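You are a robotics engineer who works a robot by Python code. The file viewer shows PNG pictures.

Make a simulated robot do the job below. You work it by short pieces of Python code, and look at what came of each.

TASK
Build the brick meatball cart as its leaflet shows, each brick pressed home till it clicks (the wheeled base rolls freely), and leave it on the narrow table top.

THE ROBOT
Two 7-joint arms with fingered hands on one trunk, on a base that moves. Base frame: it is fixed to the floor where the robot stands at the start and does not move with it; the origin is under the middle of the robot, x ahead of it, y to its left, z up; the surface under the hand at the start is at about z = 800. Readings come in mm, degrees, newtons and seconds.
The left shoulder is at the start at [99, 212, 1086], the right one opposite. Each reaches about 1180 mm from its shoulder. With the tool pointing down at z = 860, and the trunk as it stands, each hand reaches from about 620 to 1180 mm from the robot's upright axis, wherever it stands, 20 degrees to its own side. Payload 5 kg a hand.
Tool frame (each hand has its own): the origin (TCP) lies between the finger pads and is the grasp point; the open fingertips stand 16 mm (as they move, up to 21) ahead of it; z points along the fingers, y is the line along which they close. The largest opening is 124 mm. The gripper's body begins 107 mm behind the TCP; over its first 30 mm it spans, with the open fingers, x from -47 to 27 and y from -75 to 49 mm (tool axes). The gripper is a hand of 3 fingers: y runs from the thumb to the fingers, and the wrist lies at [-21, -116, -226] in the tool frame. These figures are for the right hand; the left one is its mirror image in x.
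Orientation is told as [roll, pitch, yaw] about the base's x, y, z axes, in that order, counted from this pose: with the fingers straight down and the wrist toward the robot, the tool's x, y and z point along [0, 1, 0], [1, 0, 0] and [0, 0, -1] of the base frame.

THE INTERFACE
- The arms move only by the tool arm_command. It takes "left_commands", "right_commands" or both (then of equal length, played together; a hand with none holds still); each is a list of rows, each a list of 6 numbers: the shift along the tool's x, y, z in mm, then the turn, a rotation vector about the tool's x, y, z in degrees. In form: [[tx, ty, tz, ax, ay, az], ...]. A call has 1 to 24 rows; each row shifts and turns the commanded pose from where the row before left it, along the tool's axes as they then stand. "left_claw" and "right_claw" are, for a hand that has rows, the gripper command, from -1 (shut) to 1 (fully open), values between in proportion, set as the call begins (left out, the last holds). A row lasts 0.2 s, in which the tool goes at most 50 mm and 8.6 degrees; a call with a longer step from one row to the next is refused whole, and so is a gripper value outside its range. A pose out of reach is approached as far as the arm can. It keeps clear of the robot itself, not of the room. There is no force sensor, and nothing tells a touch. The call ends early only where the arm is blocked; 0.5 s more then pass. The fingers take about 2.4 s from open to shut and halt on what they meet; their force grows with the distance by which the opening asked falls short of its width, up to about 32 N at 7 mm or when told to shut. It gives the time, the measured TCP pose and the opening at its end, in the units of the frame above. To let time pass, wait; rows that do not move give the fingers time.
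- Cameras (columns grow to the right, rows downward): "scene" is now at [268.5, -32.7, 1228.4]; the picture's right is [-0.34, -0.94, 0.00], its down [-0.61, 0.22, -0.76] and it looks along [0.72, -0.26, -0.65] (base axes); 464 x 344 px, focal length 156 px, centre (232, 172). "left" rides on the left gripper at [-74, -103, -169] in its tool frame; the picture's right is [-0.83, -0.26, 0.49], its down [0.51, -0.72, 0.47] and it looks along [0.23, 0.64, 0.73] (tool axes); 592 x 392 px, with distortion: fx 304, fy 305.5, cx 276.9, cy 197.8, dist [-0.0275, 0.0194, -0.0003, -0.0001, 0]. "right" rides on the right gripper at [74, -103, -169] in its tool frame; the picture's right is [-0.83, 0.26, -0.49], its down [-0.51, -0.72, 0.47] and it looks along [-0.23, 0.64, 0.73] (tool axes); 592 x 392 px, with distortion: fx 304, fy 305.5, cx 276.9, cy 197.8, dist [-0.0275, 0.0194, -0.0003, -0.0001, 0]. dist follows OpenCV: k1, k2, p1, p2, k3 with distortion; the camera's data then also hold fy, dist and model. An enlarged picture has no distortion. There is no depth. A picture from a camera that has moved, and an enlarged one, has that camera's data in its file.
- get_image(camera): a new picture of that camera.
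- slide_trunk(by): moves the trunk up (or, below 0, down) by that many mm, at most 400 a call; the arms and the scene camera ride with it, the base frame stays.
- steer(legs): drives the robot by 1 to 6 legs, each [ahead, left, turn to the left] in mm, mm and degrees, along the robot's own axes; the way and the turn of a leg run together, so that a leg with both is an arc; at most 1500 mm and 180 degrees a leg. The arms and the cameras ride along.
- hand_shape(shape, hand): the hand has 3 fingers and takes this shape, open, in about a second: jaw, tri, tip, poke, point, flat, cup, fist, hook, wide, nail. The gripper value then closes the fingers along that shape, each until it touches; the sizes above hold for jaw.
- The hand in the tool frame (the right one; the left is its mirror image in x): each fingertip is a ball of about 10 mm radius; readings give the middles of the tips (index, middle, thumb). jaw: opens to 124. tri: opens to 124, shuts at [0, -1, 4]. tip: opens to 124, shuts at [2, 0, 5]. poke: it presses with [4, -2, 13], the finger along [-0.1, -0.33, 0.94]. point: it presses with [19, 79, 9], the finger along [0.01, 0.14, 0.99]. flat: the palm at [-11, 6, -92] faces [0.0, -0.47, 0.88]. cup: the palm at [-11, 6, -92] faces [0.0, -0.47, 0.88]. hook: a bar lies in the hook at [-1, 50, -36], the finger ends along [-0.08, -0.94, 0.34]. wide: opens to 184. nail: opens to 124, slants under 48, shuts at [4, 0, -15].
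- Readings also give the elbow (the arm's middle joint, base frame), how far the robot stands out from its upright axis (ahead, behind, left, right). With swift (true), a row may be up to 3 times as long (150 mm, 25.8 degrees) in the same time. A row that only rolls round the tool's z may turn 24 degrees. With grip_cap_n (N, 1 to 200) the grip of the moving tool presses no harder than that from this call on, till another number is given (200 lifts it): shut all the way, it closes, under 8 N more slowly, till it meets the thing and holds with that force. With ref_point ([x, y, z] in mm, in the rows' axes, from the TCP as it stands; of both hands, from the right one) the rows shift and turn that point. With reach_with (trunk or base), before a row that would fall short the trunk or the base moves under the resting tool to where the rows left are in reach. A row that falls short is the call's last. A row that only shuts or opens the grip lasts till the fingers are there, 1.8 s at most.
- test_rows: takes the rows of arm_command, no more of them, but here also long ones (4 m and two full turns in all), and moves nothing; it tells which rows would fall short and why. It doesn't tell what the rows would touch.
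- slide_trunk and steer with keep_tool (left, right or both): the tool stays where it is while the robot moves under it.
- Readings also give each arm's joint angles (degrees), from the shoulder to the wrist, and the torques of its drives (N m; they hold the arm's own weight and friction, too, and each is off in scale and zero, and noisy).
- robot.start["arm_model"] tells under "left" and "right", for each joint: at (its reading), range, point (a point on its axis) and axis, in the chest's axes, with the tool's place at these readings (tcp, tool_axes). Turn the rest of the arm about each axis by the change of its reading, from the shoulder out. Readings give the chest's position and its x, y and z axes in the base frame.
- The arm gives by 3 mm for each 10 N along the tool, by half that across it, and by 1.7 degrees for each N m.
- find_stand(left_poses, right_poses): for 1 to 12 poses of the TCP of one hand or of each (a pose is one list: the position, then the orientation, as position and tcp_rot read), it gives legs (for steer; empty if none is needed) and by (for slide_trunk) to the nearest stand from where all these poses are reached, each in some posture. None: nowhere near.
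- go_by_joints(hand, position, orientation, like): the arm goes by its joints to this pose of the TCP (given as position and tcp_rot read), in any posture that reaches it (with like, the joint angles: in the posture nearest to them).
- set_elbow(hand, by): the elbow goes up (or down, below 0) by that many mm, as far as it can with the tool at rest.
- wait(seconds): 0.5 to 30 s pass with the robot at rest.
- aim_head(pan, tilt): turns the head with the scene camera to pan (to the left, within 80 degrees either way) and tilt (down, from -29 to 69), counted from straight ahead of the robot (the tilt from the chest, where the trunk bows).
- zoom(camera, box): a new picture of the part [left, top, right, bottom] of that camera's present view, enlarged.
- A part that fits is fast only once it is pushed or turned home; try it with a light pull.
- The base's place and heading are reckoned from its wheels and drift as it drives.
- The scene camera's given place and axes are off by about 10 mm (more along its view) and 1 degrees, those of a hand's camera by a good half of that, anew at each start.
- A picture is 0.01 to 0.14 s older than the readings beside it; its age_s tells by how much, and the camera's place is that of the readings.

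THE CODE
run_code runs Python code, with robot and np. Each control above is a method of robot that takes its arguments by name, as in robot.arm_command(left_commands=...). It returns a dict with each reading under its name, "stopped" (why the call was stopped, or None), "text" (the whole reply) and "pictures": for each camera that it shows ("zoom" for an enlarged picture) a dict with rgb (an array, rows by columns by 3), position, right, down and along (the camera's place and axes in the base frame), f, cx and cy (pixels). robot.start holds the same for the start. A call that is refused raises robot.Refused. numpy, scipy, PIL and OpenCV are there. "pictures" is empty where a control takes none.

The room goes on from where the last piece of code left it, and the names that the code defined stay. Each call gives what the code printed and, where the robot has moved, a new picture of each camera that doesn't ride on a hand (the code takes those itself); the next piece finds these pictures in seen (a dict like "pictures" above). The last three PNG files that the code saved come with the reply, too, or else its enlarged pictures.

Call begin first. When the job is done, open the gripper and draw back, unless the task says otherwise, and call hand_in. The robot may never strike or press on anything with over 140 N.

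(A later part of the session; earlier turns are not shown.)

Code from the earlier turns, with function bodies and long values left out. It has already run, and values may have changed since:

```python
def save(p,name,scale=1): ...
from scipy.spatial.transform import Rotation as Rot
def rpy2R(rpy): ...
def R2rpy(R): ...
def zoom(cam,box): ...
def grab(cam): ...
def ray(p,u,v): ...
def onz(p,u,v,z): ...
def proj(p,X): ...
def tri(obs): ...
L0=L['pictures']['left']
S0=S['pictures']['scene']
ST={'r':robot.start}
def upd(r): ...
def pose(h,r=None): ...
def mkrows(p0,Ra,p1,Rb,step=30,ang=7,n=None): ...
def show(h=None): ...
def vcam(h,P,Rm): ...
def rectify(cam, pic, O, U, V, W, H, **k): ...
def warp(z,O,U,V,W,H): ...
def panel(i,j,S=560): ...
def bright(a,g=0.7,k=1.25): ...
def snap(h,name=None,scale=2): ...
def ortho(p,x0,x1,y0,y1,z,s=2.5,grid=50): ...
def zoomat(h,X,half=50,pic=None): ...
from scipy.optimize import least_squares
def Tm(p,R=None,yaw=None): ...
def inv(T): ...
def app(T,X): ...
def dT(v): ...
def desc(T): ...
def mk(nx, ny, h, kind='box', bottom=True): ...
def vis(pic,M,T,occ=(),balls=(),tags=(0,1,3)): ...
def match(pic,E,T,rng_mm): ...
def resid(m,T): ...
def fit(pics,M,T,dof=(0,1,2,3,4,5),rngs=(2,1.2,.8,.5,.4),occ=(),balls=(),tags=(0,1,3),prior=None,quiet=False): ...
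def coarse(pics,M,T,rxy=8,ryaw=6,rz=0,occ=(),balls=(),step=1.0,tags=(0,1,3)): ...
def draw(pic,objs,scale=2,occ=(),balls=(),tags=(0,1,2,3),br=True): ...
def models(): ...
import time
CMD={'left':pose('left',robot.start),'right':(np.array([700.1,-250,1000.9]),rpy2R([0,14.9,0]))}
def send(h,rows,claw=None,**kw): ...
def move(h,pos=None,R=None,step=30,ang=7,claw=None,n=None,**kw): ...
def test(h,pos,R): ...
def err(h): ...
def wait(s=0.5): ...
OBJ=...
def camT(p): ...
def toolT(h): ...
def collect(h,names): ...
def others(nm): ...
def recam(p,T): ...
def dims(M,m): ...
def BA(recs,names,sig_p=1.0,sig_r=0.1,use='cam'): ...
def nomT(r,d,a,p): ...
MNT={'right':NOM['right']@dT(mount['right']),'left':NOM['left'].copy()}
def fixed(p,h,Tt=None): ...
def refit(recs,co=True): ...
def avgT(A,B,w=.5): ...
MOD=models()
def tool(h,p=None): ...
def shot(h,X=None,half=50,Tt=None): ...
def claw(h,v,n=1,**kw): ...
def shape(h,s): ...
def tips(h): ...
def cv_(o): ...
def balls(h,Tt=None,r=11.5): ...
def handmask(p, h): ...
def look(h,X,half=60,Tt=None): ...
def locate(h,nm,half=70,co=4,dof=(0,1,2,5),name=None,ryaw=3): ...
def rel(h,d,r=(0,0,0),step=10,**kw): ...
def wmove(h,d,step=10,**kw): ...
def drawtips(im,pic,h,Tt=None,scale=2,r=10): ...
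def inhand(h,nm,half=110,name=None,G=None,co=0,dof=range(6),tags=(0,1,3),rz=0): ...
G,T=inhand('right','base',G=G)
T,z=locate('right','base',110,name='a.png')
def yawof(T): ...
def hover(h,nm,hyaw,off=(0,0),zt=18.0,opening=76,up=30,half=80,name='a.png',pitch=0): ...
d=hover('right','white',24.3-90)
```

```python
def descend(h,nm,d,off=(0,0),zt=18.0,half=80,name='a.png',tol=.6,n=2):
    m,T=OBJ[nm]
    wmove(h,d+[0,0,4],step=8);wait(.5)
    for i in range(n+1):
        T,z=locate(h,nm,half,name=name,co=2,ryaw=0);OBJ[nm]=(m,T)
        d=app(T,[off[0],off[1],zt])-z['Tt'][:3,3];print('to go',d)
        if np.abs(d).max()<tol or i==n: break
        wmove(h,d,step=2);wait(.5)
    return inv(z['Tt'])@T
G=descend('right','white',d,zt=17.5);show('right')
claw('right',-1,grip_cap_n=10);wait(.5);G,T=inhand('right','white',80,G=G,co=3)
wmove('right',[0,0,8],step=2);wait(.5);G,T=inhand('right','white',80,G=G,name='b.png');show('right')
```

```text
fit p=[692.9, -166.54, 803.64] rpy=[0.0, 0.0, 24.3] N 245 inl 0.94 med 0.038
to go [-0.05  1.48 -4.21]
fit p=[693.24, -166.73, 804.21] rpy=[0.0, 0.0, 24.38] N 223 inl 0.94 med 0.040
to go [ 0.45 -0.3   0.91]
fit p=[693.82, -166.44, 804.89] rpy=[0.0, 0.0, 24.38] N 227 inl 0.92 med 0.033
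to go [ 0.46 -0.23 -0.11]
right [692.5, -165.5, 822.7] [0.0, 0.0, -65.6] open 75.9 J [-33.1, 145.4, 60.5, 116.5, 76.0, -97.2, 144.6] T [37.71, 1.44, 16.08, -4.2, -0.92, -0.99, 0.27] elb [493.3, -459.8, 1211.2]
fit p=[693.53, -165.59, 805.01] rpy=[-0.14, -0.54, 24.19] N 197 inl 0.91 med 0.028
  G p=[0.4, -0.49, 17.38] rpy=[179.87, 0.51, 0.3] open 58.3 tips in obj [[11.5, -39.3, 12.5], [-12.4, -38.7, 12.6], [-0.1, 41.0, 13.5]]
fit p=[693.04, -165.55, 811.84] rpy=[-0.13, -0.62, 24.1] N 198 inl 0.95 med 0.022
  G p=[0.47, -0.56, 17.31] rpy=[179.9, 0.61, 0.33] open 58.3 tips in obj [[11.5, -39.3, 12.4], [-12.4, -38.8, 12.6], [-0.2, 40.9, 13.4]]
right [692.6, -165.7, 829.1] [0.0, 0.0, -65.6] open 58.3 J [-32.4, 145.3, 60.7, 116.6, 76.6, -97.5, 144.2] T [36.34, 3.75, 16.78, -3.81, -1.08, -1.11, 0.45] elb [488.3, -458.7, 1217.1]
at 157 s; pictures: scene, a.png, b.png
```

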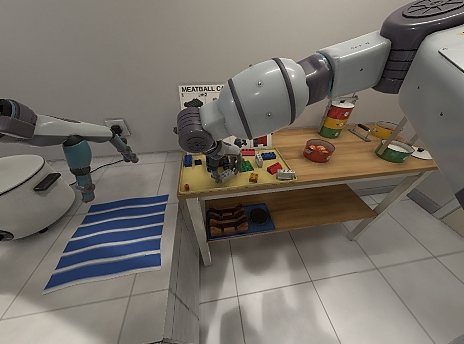

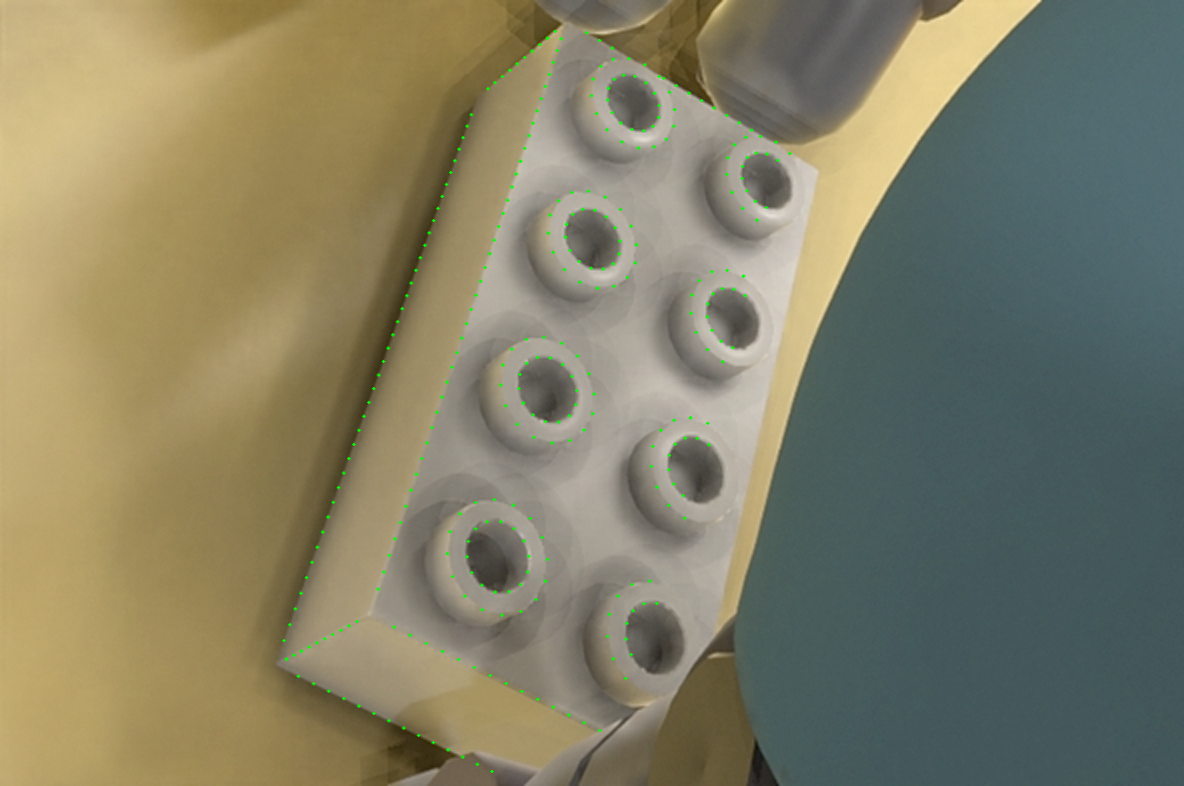

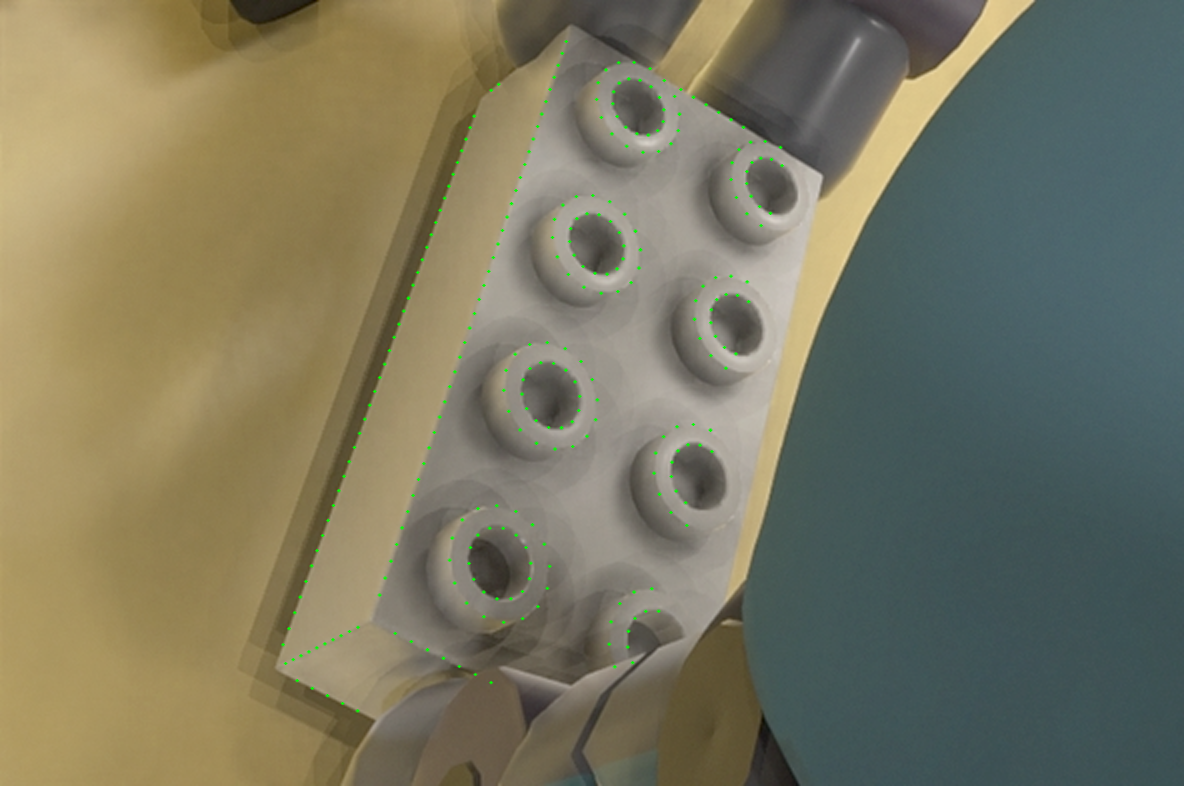

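```python
TGT={'white':Tm([0,0,9.6]),'blueF':Tm([-32,0,9.6]),'blueR':Tm([32,0,9.6]),'yellow':Tm([16,0,28.8]),'winF':Tm([-8,0,28.8]),'winR':Tm([40,0,28.8]),
'grey':Tm([-32,0,28.8]),'black':Tm([-32,0,48.0]),'orange':Tm([-40,-8,54.4]),'green':Tm([16,0,67.2]),'redF':Tm([0,0,73.6]),'redR':Tm([32,0,73.6],yaw=180)}
def moveT(h,T,**kw): return move(h,T[:3,3],T[:3,:3],**kw)
def level(T): return Tm(T[:3,3],yaw=yawof(T))
CART=level(OBJ['base'][1]);OBJ['base']=('base',CART)
def symfix(G,Tgoal,yawwant,n=2):
    # choose the symmetric copy of the in-hand pose that gives the hand yaw nearest to yawwant
    c=[G@Tm([0,0,0],yaw=360/n*k) for k in range(n)]
    return min(c,key=lambda g:abs((R2rpy((Tgoal@inv(g))[:3,:3])[2]-yawwant+180)%360-180))
G=symfix(G,CART@TGT['white'],-8)
Th=CART@Tm([0,0,16])@TGT['white']@inv(G);print(Th[:3,3],R2rpy(Th[:3,:3]))
wmove('right',[0,0,55],step=10)
moveT('right',Tm([0,0,15])@Th,step=12,ang=5);moveT('right',Th,step=5);wait(.5)
G,T=inhand('right','white',100,G=G)
print(onz(S0,40,238,720),onz(S0,75,200,720))
print(tri([(S0,48,182),(L0,160,348)]),tri([(S0,3,236),(L0,69,347)]))
upd(robot.aim_head(pan=25,tilt=40));S1=grab('scene');save(S1,'a.png',2);upd(robot.aim_head(pan=-15,tilt=38))
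```

```text
[ 790.34 -158.62  869.25] [-0.61  0.1  -8.18]
fit p=[787.84, -157.21, 853.62] rpy=[-0.1, 0.09, -98.5] N 199 inl 0.98 med 0.035
  G p=[0.76, -1.05, 16.73] rpy=[179.87, -0.56, -179.58] open 58.3 tips in obj [[-11.2, 39.7, 12.0], [12.7, 39.2, 12.1], [0.5, -40.5, 12.6]]
[729.26 487.76 720.  ] [885.4  439.59 720.  ]
(array([763.15, 363.82, 909.84]), [0.02, 0.02]) (array([863.49, 686.78, 752.52]), [88.03, 88.03])
at 166 s; pictures: scene, a.png
```

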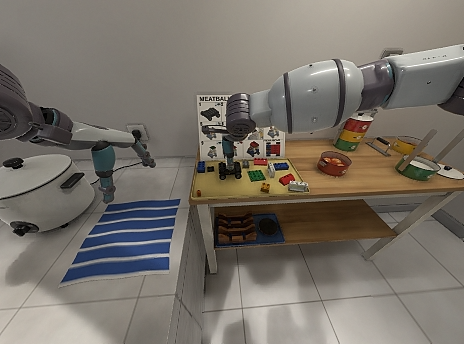

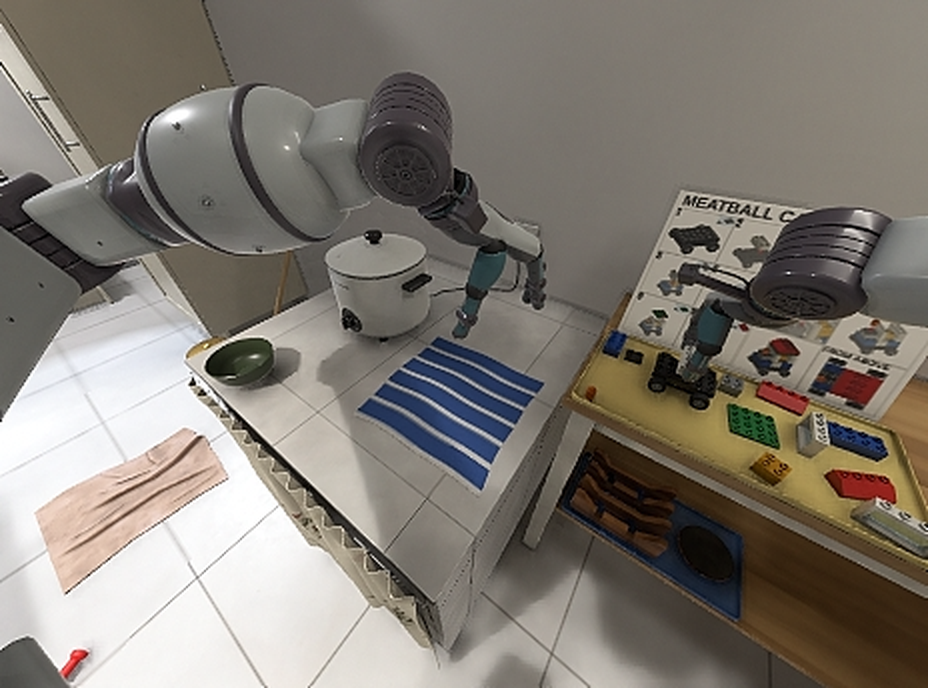

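```python
def vcam(h,P,Rm):
    T=Tm(P,Rm)@MNT[h];return dict(position=T[:3,3],right=T[:3,0],down=T[:3,1],along=T[:3,2],f=304.,fy=305.5,cx=276.9,cy=197.8,dist=np.array([-0.0275,0.0194,-0.0003,-0.0001,0]))
rng=np.random.default_rng(0);res=[]
tgt=np.array([790,-158,850.])
hp=np.array([[-9,71,15],[16,72,15],[0,-72,15],[0,90,-30],[0,-85,-30],[-74,-103,-169],[21,-116,-226]])
for i in range(40000):
    rpy=[rng.uniform(-30,30),rng.uniform(-45,0),rng.uniform(-70,10)];P=np.array([rng.uniform(600,800),rng.uniform(-60,120),rng.uniform(800,950)])
    Rm=rpy2R(rpy);v=vcam('left',P,Rm);d=tgt-v['position']
    if d@v['along']<50: continue
    u,w=proj(v,tgt)[0]
    if not(340<u<500 and 80<w<300):continue
    X=app(Tm(P,Rm),hp)
    if (X[:,2]<np.where(X[:,1]<50,850,790)).any() or (X[:,1]<-45).any() or X[:,0].max()>860: continue
    el=np.degrees(np.arcsin(-d[2]/np.linalg.norm(d)));res.append((np.linalg.norm(d)/8+el,P,rpy,np.linalg.norm(d),el,v['position'],u,w))
res.sort(key=lambda a:a[0])
for r in res[:8]: print(r[1].round(),np.round(r[2]),round(r[3]),round(r[4]),r[5].round(),round(r[6]),round(r[7]),test('left',r[1],r[2])[:80])
```

```text
[784.  40. 857.] [ 23. -43. -43.] 299 6 [576.  48. 881.] 430 94 ok
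[776.  15. 868.] [ 30. -43. -58.] 308 6 [572.  58. 880.] 391 135 ok
[774.  18. 864.] [ 30. -33. -40.] 272 11 [570.  -8. 901.] 401 80 ok
[753.  14. 859.] [ 26. -41. -55.] 323 6 [549.  55. 883.] 370 143 ok
[702.  26. 847.] [ 27. -39. -40.] 339 4 [495.   8. 874.] 371 111 ok
[785.  29. 892.] [ 30. -44. -48.] 294 10 [576.  36. 901.] 449 120 ok
[799.  42. 870.] [ 22. -44. -52.] 311 8 [594.  80. 893.] 433 113 ok
[785.  20. 850.] [ 17. -36. -42.] 288 11 [584.  35. 905.] 401 103 ok
at 166 s; pictures: scene
```

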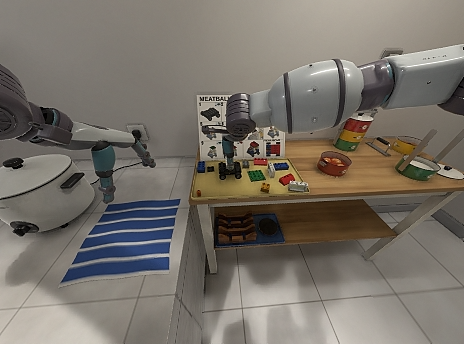

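```python
OBS=(np.array([775,15,885.]),[20,-27,-45])
v=vcam('left',OBS[0],rpy2R(OBS[1]));print(v['position'],proj(v,tgt),app(Tm(OBS[0],rpy2R(OBS[1])),hp),test('left',*OBS))
move('left',OBS[0]+[0,30,40],OBS[1],step=20);move('left',*OBS,step=15);wait(.6);show('left')
DONE=[]   # (model key, target name)
def assembly():
    parts=[(MOD['base'],np.eye(4))]+[(MOD[m],TGT[t]) for m,t in DONE]
    return parts
def asm_model():
    Es=[];St=[];P=assembly()
    for i,(M,T) in enumerate(P):
        E=M['E'].copy();E[:,:3]=app(T,E[:,:3])
        for k in (3,6,9): E[:,k:k+3]=E[:,k:k+3]@T[:3,:3].T
        S=app(T,M['studs']);keep=np.ones(len(E),bool);ks=np.ones(len(S),bool)
        for j,(M2,T2) in enumerate(P):
            if j==i: continue
            a,b=M2['box'][1][:2] if M2['kind']!='round' else (7.7,7.7)
            q=app(inv(T2),E[:,:3]);keep&=~((abs(q[:,0])<a+1)&(abs(q[:,1])<b+1)&(q[:,2]>-.1)&(q[:,2]<M2['h']-.1)&(j>i))
            q=app(inv(T2),S);ks&=~((abs(q[:,0])<a)&(abs(q[:,1])<b)&(q[:,2]>-.1)&(q[:,2]<M2['h']-.1))
        Es.append(E[keep]);St.append(S[ks])
    top=max(T[2,3]+M['h'] for M,T in P)
    return dict(E=np.vstack(Es),studs=np.vstack(St),h=top*.6,box=MOD['base']['box'],kind='asm')
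def rpyof(T): return Rot.from_matrix(T[:3,:3]).as_euler('xyz',degrees=True)
def both(cam,hand,m,G,tn,half,name=None,co=0,cdof=(0,1,2,5),bdof=range(6),cen=None):
    """fit cart and held brick in one camera; returns cart pose, brick pose"""
    M=MOD[m];A=asm_model();Th=tool(hand);Tb=Th@G;Tc_=CART.copy()
    c=app(CART@TGT[tn],[0,0,8]) if cen is None else app(CART,cen)
    z=look(cam,c,half,Th if cam==hand else None);b=balls(hand,Th)+balls('left' if hand=='right' else 'right')
    occ=[(Mo,Tc_@To_) for Mo,To_ in assembly()]
    if co:
        Tc_=coarse(z,A,Tc_,rxy=co,ryaw=1.5,occ=occ+[(M,Tb)],balls=b);occ=[(Mo,Tc_@To_) for Mo,To_ in assembly()]
        if cam!=hand: Tb=coarse(z,M,Tb,rxy=2,ryaw=0,rz=1.5,occ=occ,balls=b)
    Tc_,i1=fit(z,A,Tc_,dof=cdof,occ=occ+[(M,Tb)],balls=b,quiet=True,rngs=(1.5,1,.6,.4));occ=[(Mo,Tc_@To_) for Mo,To_ in assembly()]
    Tb,i2=fit(z,M,Tb,dof=bdof,occ=occ,balls=b,quiet=True,rngs=(1.5,1,.6,.4))
    D=inv(Tc_@TGT[tn])@Tb
    print('%s: cart %s (%.2f/%d) | brick-target p=%s rpy=%s (%.2f/%d)'%(cam,desc(Tc_),i1['inl'],i1['N'],D[:3,3].round(2),rpyof(D).round(2),i2['inl'],i2['N']))
    if name: save(draw(z,[(A,Tc_),(M,Tb)],occ=occ+[(M,Tb)],balls=b,tags=(0,1,3)),name)
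    return dict(z=z,Tc=Tc_,Tb=Tb,D=D,Th=Th,i1=i1,i2=i2)
r=both('right','right','b24',G,'white',120,'a.png',co=2);l=both('left','right','b24',G,'white',90,'b.png',co=2)
```

```text
[578.78  25.13 957.49] [[395.47 118.63]] [[ 822.89  -37.6   901.93]
 [ 837.39  -18.87  910.  ]
 [ 737.79   59.47  839.75]
 [ 815.4   -39.91  950.98]
 [ 705.14   70.35  871.53]
 [ 577.21   32.71  957.19]
 [ 590.73  117.86 1027.96]] ok
left [775.2, 14.6, 885.4] [20.0, -26.9, -45.2] open 123.6 J [109.1, 46.3, -77.7, 122.8, 24.7, -54.5, 43.6] T [36.6, 1.66, 21.23, 4.08, -1.2, 0.89, 0.36] elb [440.2, 531.4, 989.0]
right: cart p=[791.13, -158.18, 826.59] rpy=[0.0, 0.0, -98.55] (0.94/162) | brick-target p=[-0.9  -2.69 17.73] rpy=[-0.54 -0.77  0.1 ] (0.97/197)
left: cart p=[790.11, -158.29, 826.9] rpy=[0.0, 0.0, -98.47] (0.72/339) | brick-target p=[ 0.25 -1.34 16.36] rpy=[-0.26 -1.23  0.17] (0.79/204)
at 170 s; pictures: scene, a.png, b.png
```

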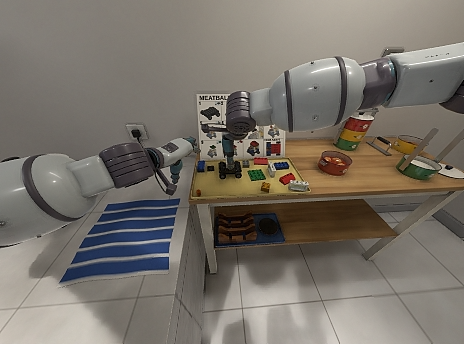

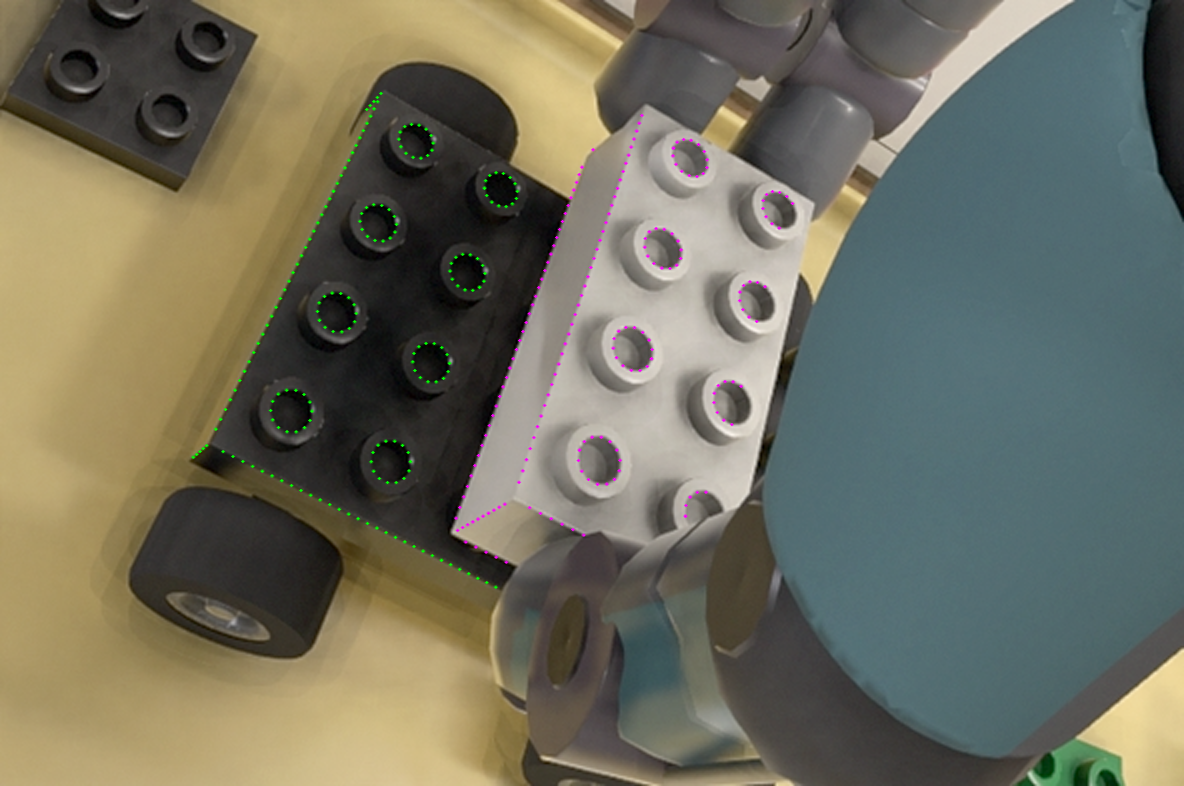

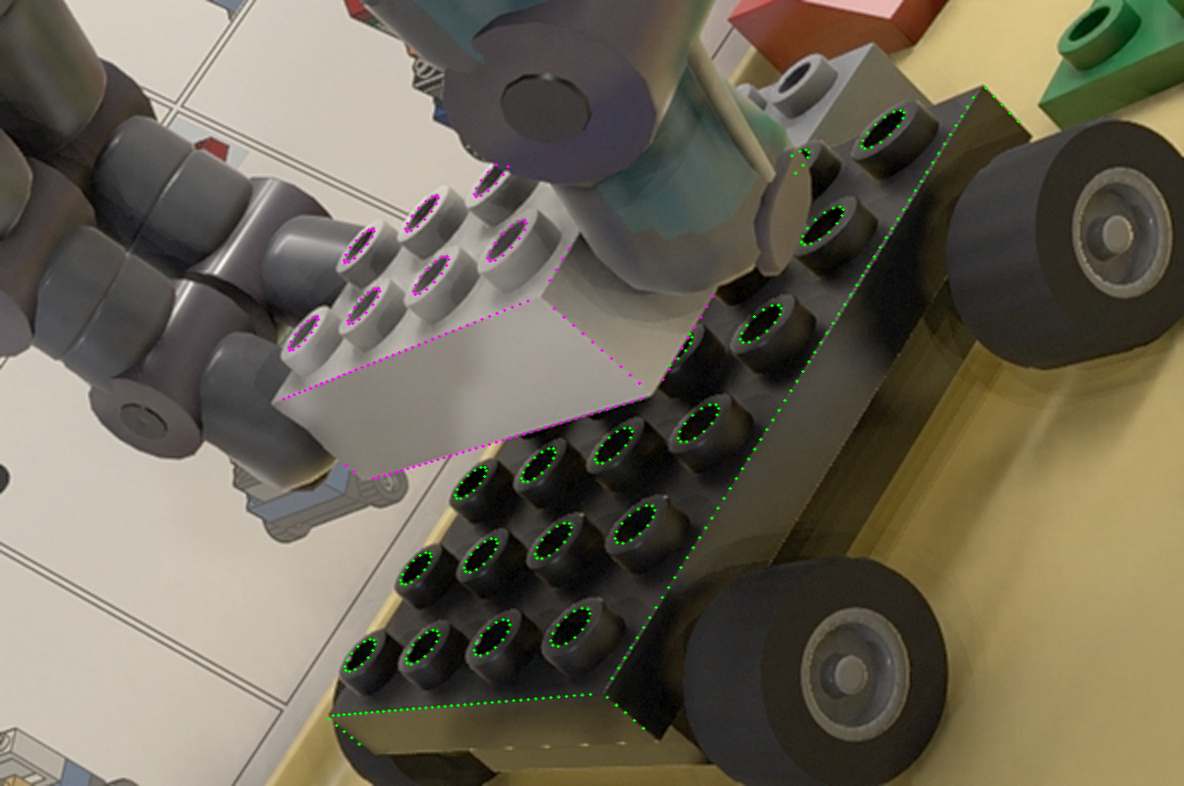

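```python
def joint(rs,m,tn,name=None,cdof=(0,1,2,5),bdof=range(6),verbose=True,rngs=(.8,.5,.4),hand='right'):
    M=MOD[m];A=asm_model();Tc_=rs[0]['Tc'].copy();Tb=Tc_@TGT[tn]@rs[0]['D'];cdof=list(cdof);bdof=list(bdof)
    b=balls('left')+balls('right');cams=[camT(r['z']) for r in rs];nc=len(cdof);nb=len(bdof)
    Ms=[(r['i1']['ms'][0],r['i2']['ms'][0]) for r in rs];cb=Tm([0,0,M['h']/2])
    def un(x):
        v=np.zeros(6);v[cdof]=x[:nc];w=np.zeros(6);w[bdof]=x[nc:nc+nb];dc=x[nc+nb:].reshape(-1,6)
        return Tc_@dT(v),Tb@cb@dT(w)@inv(cb),[cams[i]@dT(dc[i]) for i in range(len(rs))],dc
    def f(x):
        a,bb,C,dc=un(x);out=[]
        for i,(m1,m2) in enumerate(Ms):
            for mm,T in ((m1,a),(m2,bb)):
                e=((proj(recam(mm['pic'],C[i]),app(T,mm['X']))-mm['uv'])*mm['n']).sum(1)/mm['sc']/.1
                out.append(np.sign(e)*np.sqrt(np.log1p(e*e))*.5)
        return np.concatenate(out+[(dc/np.array([.6,.6,.6,.06,.06,.06])).ravel()])
    def f0(x):
        a,bb,C,dc=un(x);out=[]
        for i,(m1,m2) in enumerate(Ms):
            for mm,T in ((m1,a),(m2,bb)): out.append(((proj(recam(mm['pic'],C[i]),app(T,mm['X']))-mm['uv'])*mm['n']).sum(1)/mm['sc']/.3)
        return np.concatenate(out+[(dc/np.array([.6,.6,.6,.06,.06,.06])).ravel()])
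    x=least_squares(f0,np.zeros(nc+nb+6*len(rs)),max_nfev=6).x
    for rg in rngs:
        x=least_squares(f,x,max_nfev=12).x;a,bb,C,dc=un(x);occ=[(Mo,a@To_) for Mo,To_ in assembly()];Ms=[];zs=[]
        for i,r in enumerate(rs):
            z=recam(r['z'],C[i]);zs.append(z)
            Ms.append((match(z,vis(z,A,a,occ+[(M,bb)],b),a,rg),match(z,vis(z,M,bb,occ,b),bb,rg)))
    x=least_squares(f,x,max_nfev=12).x;a,bb,C,dc=un(x);D=inv(a@TGT[tn])@bb
    q=[(round(float((abs(resid(dict(mm,pic=recam(mm['pic'],C[i])),T))<.2).sum()/max(1,mm['N'])),2),mm['N']) for i,(m1,m2) in enumerate(Ms) for mm,T in ((m1,a),(m2,bb))]
    if verbose: print('JOINT cart %s | brick-target p=%s rpy=%s %s'%(desc(a),D[:3,3].round(2),rpyof(D).round(2),q))
    if name:
        for i,z in enumerate(zs): save(draw(recam(z,C[i]),[(A,a),(M,bb)],occ=occ+[(M,bb)],balls=b,tags=(0,1,3)),name[i]+'.png')
    Th=None
    for i,r in enumerate(rs):
        if r['z']['h']==hand: Th=C[i]@inv(MNT[hand])
    return dict(Tc=a,Tb=bb,D=D,Th=Th,G=None if Th is None else inv(Th)@bb,zs=zs)
t0=time.time();J=joint([r,l],'b24','white');print(desc(J['G']),time.time()-t0)
res=[];ax=np.array([-0.148,-0.989,0])
for i in range(60000):
    rpy=[rng.uniform(-20,30),rng.uniform(-40,0),rng.uniform(-100,-30)];P=np.array([rng.uniform(740,900),rng.uniform(-40,120),rng.uniform(840,950)])
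    Rm=rpy2R(rpy);v=vcam('left',P,Rm);d=tgt-v['position']
    if d@v['along']<50: continue
    u,w=proj(v,tgt)[0]
    if not(350<u<490 and 90<w<300):continue
    X=app(Tm(P,Rm),hp)
    if (X[:,2]<np.where(X[:,1]<50,850,790)).any() or (X[:,1]<np.where(X[:,0]>880,0,-45)).any(): continue
    el=np.degrees(np.arcsin(-d[2]/np.linalg.norm(d)));az=np.degrees(np.arccos(d[:2]@ax[:2]/np.linalg.norm(d[:2])))
    res.append((np.linalg.norm(d)/6+abs(el-21)+max(az,20)*.7,P,rpy,np.linalg.norm(d),el,v['position'],u,w,az))
res.sort(key=lambda a:a[0])
for q in res[:8]: print(q[1].round(),np.round(q[2]),round(q[3]),round(q[4]),round(q[8]),q[5].round(),round(q[6]),round(q[7]),test('left',q[1],q[2])[:80])
```

```text
JOINT cart p=[790.72, -158.24, 826.82] rpy=[0.0, 0.0, -98.53] | brick-target p=[-0.57 -2.16 16.78] rpy=[-0.29 -0.8   0.21] [(0.94, 191), (0.96, 196), (0.76, 339), (0.73, 205)]
p=[0.62, -0.73, 17.36] rpy=[179.64, 0.29, -179.76] 1.0361080169677734
code37:46: RuntimeWarning: invalid value encountered in arccos
  el=np.degrees(np.arcsin(-d[2]/np.linalg.norm(d)));az=np.degrees(np.arccos(d[:2]@ax[:2]/np.linalg.norm(d[:2])))
[898.  68. 864.] [ -5. -27. -56.] 351 21 15 [751. 168. 975.] 475 101 ok
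[881.  61. 883.] [ -2. -34. -55.] 349 20 21 [719. 162. 971.] 476 130 ok
[841.  26. 859.] [  6. -24. -74.] 336 20 24 [706. 146. 964.] 352 121 ok
[881.  61. 867.] [ -8. -24. -49.] 341 24 19 [736. 148. 990.] 476 115 ok
[825.  37. 842.] [-10. -21. -58.] 337 22 25 [703. 142. 975.] 370 118 ok
[867.  71. 844.] [-17. -22. -50.] 360 21 16 [744. 176. 977.] 443 117 ok
[856.  71. 855.] [ -7. -23. -50.] 348 22 23 [710. 156. 979.] 445 102 ok
[848.  66. 845.] [ -7. -24. -45.] 333 20 26 [694. 139. 966.] 453 94 ok
at 170 s; pictures: scene
```

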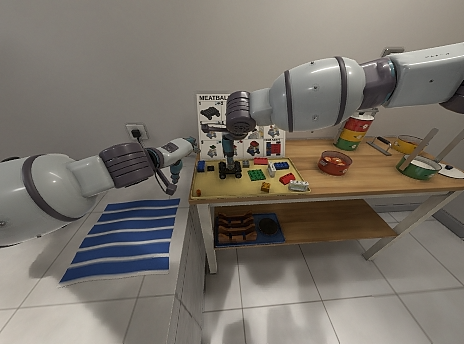

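```python
OBS=(np.array([840,45,870.]),[0,-24,-60])
v=vcam('left',OBS[0],rpy2R(OBS[1]));print(v['position'],proj(v,tgt),app(Tm(OBS[0],rpy2R(OBS[1])),hp),test('left',*OBS))
move('left',*OBS,step=15)
G=J['G'];CART=J['Tc']
def correct(h,J,tn,dz,gain=1.0,rot=True,step=2,off=(0,0)):
    want=J['Tc']@Tm([off[0],off[1],dz])@TGT[tn];Tb=J['Tb']
    if not rot: want=Tm(want[:3,3],Tb[:3,:3])
    Tn=avgT(Tb,want,gain)@inv(Tb)@Tm(*CMD[h])
    moveT(h,Tn,step=step);wait(.6)
def measure(m,tn,hand='right',half=(110,70),name=None,co=0,**k):
    global G,CART
    oth='left' if hand=='right' else 'right'
    r=both(hand,hand,m,G,tn,half[0],co=co,**k);l=both(oth,hand,m,G,tn,half[1],co=max(co,1),**k)
    J=joint([r,l],m,tn,name,hand=hand,**{a:b for a,b in k.items() if a in('cdof','bdof')});G=J['G'];CART=level(J['Tc']);OBJ['base']=('base',CART)
    print('   G',desc(G),'err',err(hand),'open',ST['r'][hand+'_opening'],'tq',ST['r'][hand+'_joint torques']);return J
correct('right',J,'white',7,step=3)
J=measure('b24','white',name='ab')
```

```text
[693.16 141.52 983.93] [[396.67 119.88]] [[ 867.69  -20.96  885.18]
 [ 889.79   -9.25  885.58]
 [ 810.16   96.68  827.01]
 [ 875.01  -15.64  934.01]
 [ 795.07  122.82  862.83]
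 [ 694.5   149.02  982.5 ]
 [ 759.24  226.88 1029.28]] ok
right: cart p=[790.16, -157.75, 826.99] rpy=[0.0, 0.0, -98.59] (0.97/190) | brick-target p=[-0.42  0.15  7.13] rpy=[-0.5  -0.31  0.08] (0.99/198)
left: cart p=[789.52, -156.65, 827.92] rpy=[0.0, 0.0, -98.52] (0.80/219) | brick-target p=[1.37 1.06 6.16] rpy=[-0.19 -0.62  0.14] (0.92/231)
JOINT cart p=[790.01, -157.66, 827.16] rpy=[0.0, 0.0, -98.59] | brick-target p=[-0.39  0.26  7.04] rpy=[-0.33 -0.32  0.11] [(0.97, 190), (0.99, 199), (0.81, 218), (0.89, 232)]
   G p=[0.69, -0.86, 17.12] rpy=[179.59, 0.34, -179.64] err [-2.07  1.72  0.64 -0.06  0.19  0.29] open 57.5 tq [36.21, 4.02, 18.32, -3.03, -1.09, 0.31, 0.39]
at 174 s; pictures: scene, a.png, b.png
```

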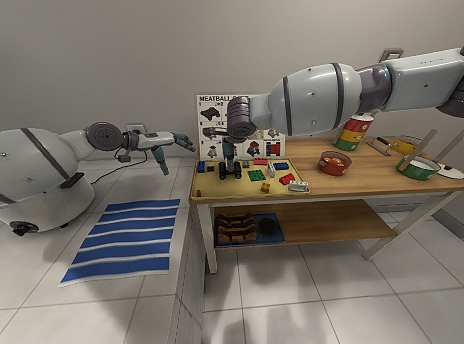

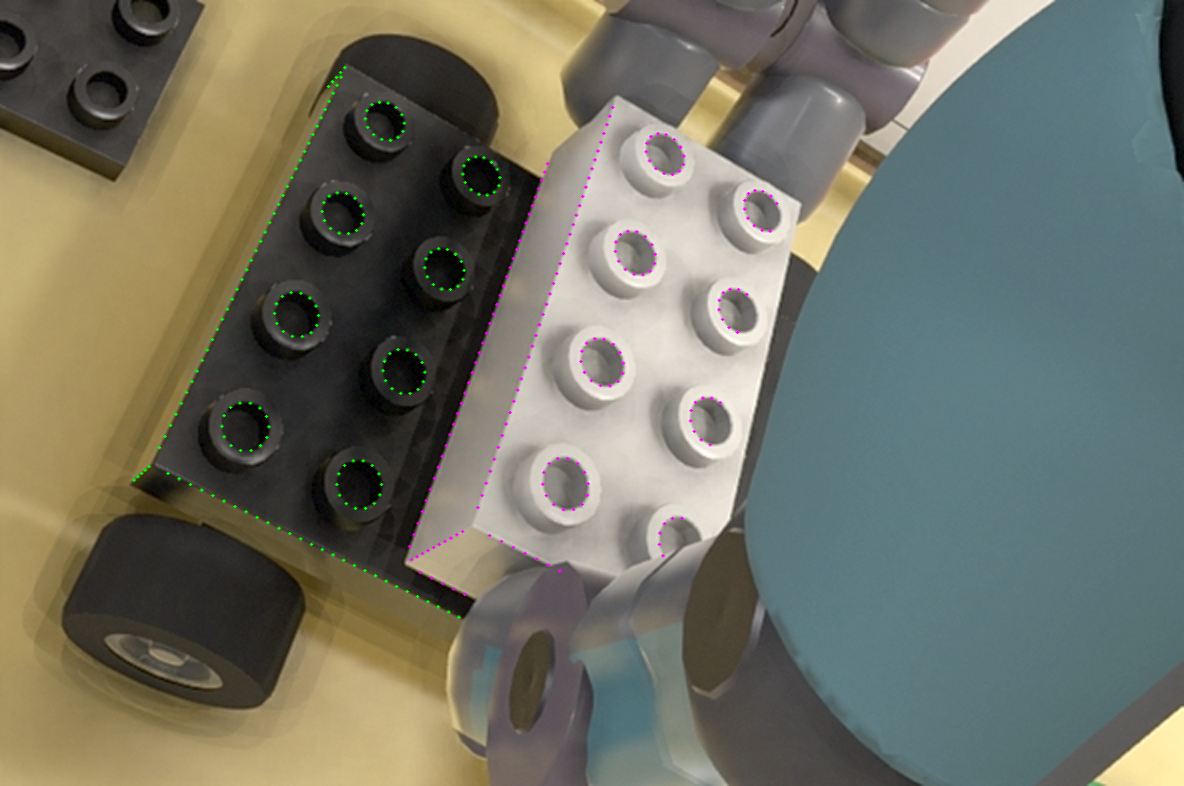

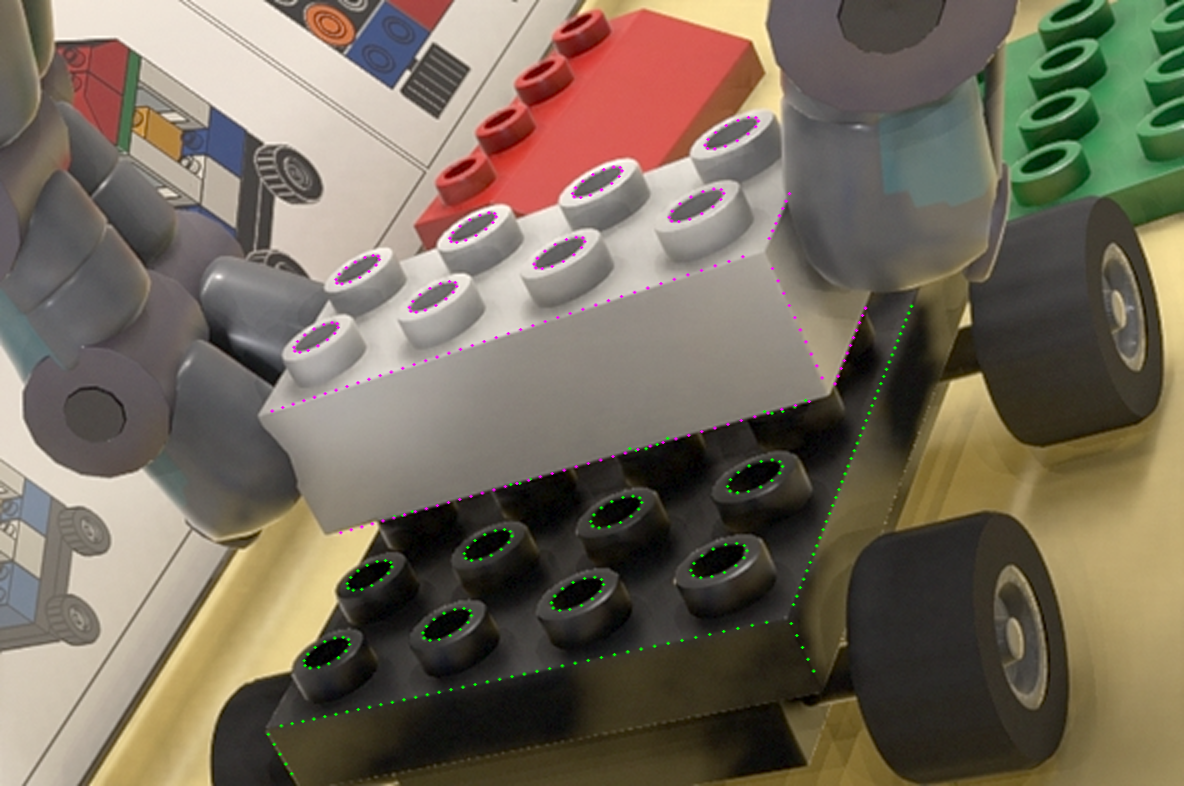

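```python
correct('right',J,'white',4.5,step=1.5);J=measure('b24','white')
correct('right',J,'white',2,step=1);J=measure('b24','white')
wmove('right',[0,0,-2],step=1);wait(.5);J=measure('b24','white',name='ab')
```

```text
right: cart p=[790.61, -157.77, 827.01] rpy=[0.0, 0.0, -98.61] (0.96/162) | brick-target p=[-0.1  -0.36  5.  ] rpy=[0.13 0.04 0.09] (0.99/198)
left: cart p=[789.44, -156.57, 827.96] rpy=[0.0, 0.0, -98.64] (0.81/200) | brick-target p=[1.84 0.7  3.83] rpy=[ 0.38 -0.27  0.32] (0.92/233)
JOINT cart p=[790.25, -157.79, 827.16] rpy=[0.0, 0.0, -98.61] | brick-target p=[-0.04 -0.23  4.83] rpy=[ 0.23 -0.01  0.1 ] [(0.96, 190), (0.99, 198), (0.78, 201), (0.9, 233)]
   G p=[0.67, -0.84, 17.13] rpy=[179.57, 0.39, -179.62] err [-0.95  1.44  1.98 -0.11 -0.07  0.41] open 57.5 tq [35.3, 5.86, 17.96, -2.52, -1.08, 0.17, 0.33]
right: cart p=[789.92, -157.56, 826.69] rpy=[0.0, 0.0, -98.42] (0.95/189) | brick-target p=[-0.12 -0.16  3.78] rpy=[ 0.02 -0.05 -0.08] (0.99/197)
left: cart p=[789.14, -156.46, 827.93] rpy=[0.0, 0.0, -98.58] (0.83/198) | brick-target p=[1.71 0.88 2.61] rpy=[ 0.26 -0.34  0.27] (0.88/195)
JOINT cart p=[789.74, -157.62, 827.0] rpy=[0.0, 0.0, -98.45] | brick-target p=[-0.05  0.01  3.55] rpy=[ 0.12 -0.07 -0.03] [(0.95, 188), (0.99, 194), (0.77, 198), (0.91, 233)]
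   G p=[0.64, -0.85, 16.94] rpy=[179.42, 0.45, -179.64] err [-1.24  2.62  3.22 -0.17 -0.4   0.5 ] open 57.5 tq [34.1, 4.98, 18.74, -2.62, -0.89, 0.06, 0.31]
right: cart p=[789.95, -157.25, 826.68] rpy=[0.0, 0.0, -98.44] (0.93/189) | brick-target p=[-0.11 -0.11  3.63] rpy=[ 0.03 -0.06 -0.05] (0.99/198)
left: cart p=[789.22, -156.23, 827.93] rpy=[0.0, 0.0, -98.55] (0.81/197) | brick-target p=[1.39 0.67 2.66] rpy=[ 0.12 -0.31 -0.07] (0.92/190)
JOINT cart p=[789.8, -157.31, 827.0] rpy=[0.0, 0.0, -98.46] | brick-target p=[-0.07 -0.    3.47] rpy=[ 0.11 -0.09 -0.03] [(0.94, 188), (0.99, 196), (0.77, 197), (0.92, 231)]
   G p=[0.63, -0.88, 16.72] rpy=[179.39, 0.48, -179.64] err [-1.14  2.92  4.92 -0.17 -0.4   0.5 ] open 57.5 tq [33.62, 5.07, 16.82, -3.2, -0.84, -0.01, 0.04]
at 177 s; pictures: scene, a.png, b.png
```

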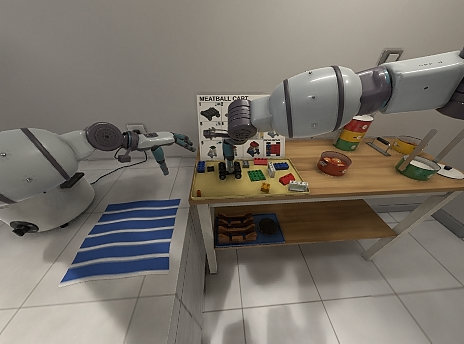

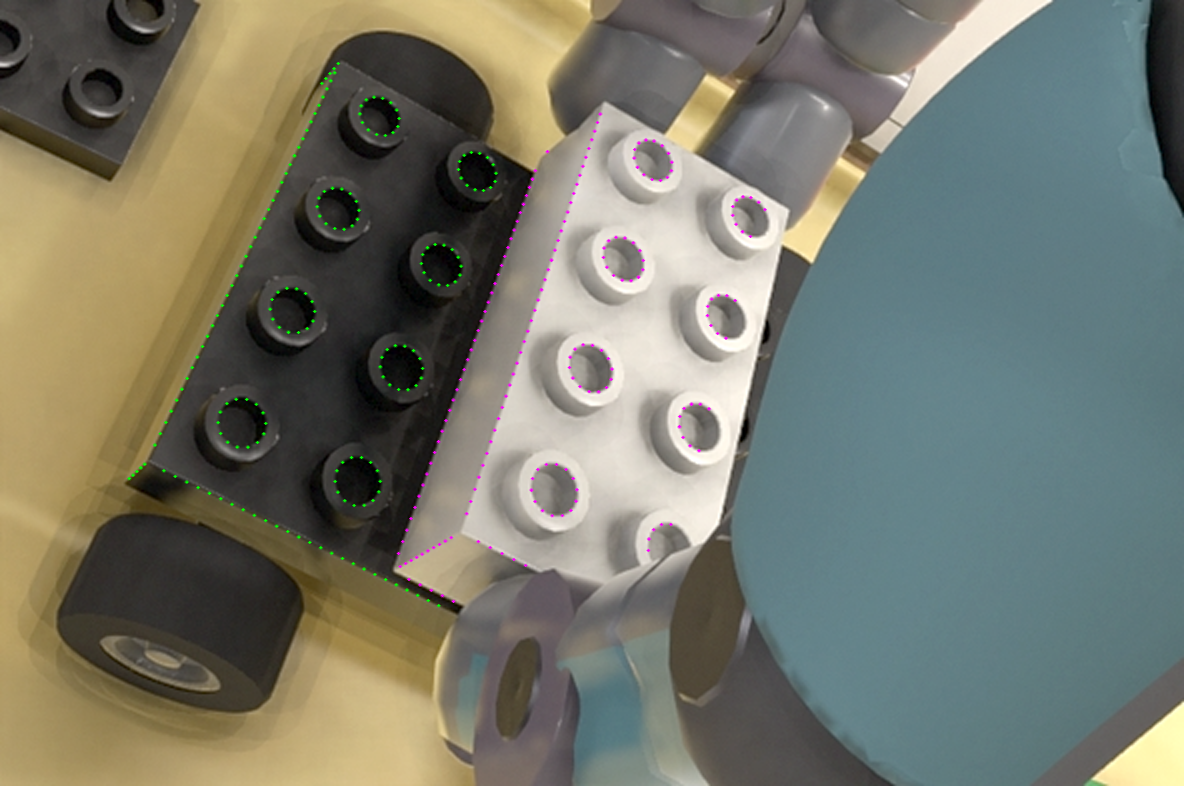

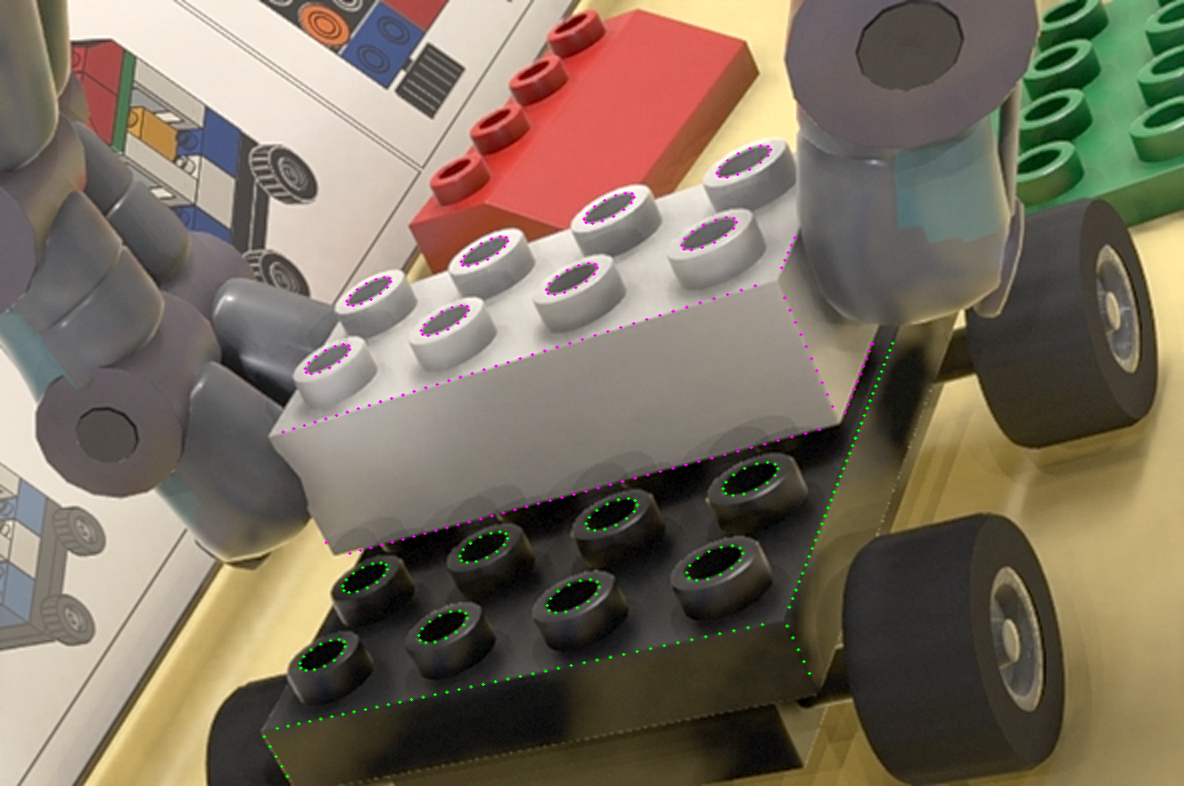

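```python
import io,contextlib
def quiet(f,*a,**k):
    with contextlib.redirect_stdout(io.StringIO()): return f(*a,**k)
def brief(J,hand='right'):
    print('D',J['D'][:3,3].round(2),rpyof(J['D']).round(2),'| G',J['G'][:3,3].round(2),'| cart',J['Tc'][:3,3].round(1),rpyof(J['Tc']).round(1),'| err',err(hand)[:3].round(1),'open',ST['r'][hand+'_opening'],'tq',ST['r'][hand+'_joint torques'][:4])
for i in range(4):
    wmove('right',[0,0,-2],step=1);wait(.5);J=quiet(measure,'b24','white',name='ab');brief(J)
    if J['D'][2,3]<.6 or J['G'][2,3]<13: break
```

```text
D [-0.07 -0.01  3.33] [ 0.12 -0.07 -0.02] | G [ 0.6  -0.88 16.41] | cart [ 790.3 -156.9  826.9] [  0.    0.  -98.5] | err [-1.8  2.5  5.9] open 57.4 tq [30.46, 4.89, 15.54, -2.28]
D [-0.06 -0.01  3.21] [ 0.05 -0.12 -0.03] | G [ 0.61 -1.05 15.82] | cart [ 790.5 -157.1  826.5] [  0.    0.  -98.4] | err [-0.8  2.7  6.4] open 57.9 tq [29.15, 4.15, 12.72, -1.75]
D [-0.06  0.    3.13] [ 0.02  0.06 -0.02] | G [ 0.64 -1.24 14.81] | cart [ 790.3 -157.6  827.3] [  0.    0.  -98.5] | err [-0.6  2.6  9.2] open 57.9 tq [29.28, 4.17, 12.69, -3.76]
D [-0.05  0.01  3.11] [-0.01  0.04 -0.01] | G [ 0.65 -1.18 12.06] | cart [ 790.1 -157.8  826.5] [  0.    0.  -98.5] | err [-0.9  1.9  6.7] open 57.7 tq [28.29, 4.47, 12.56, -2.22]
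at 182 s; pictures: scene, a.png, b.png
```

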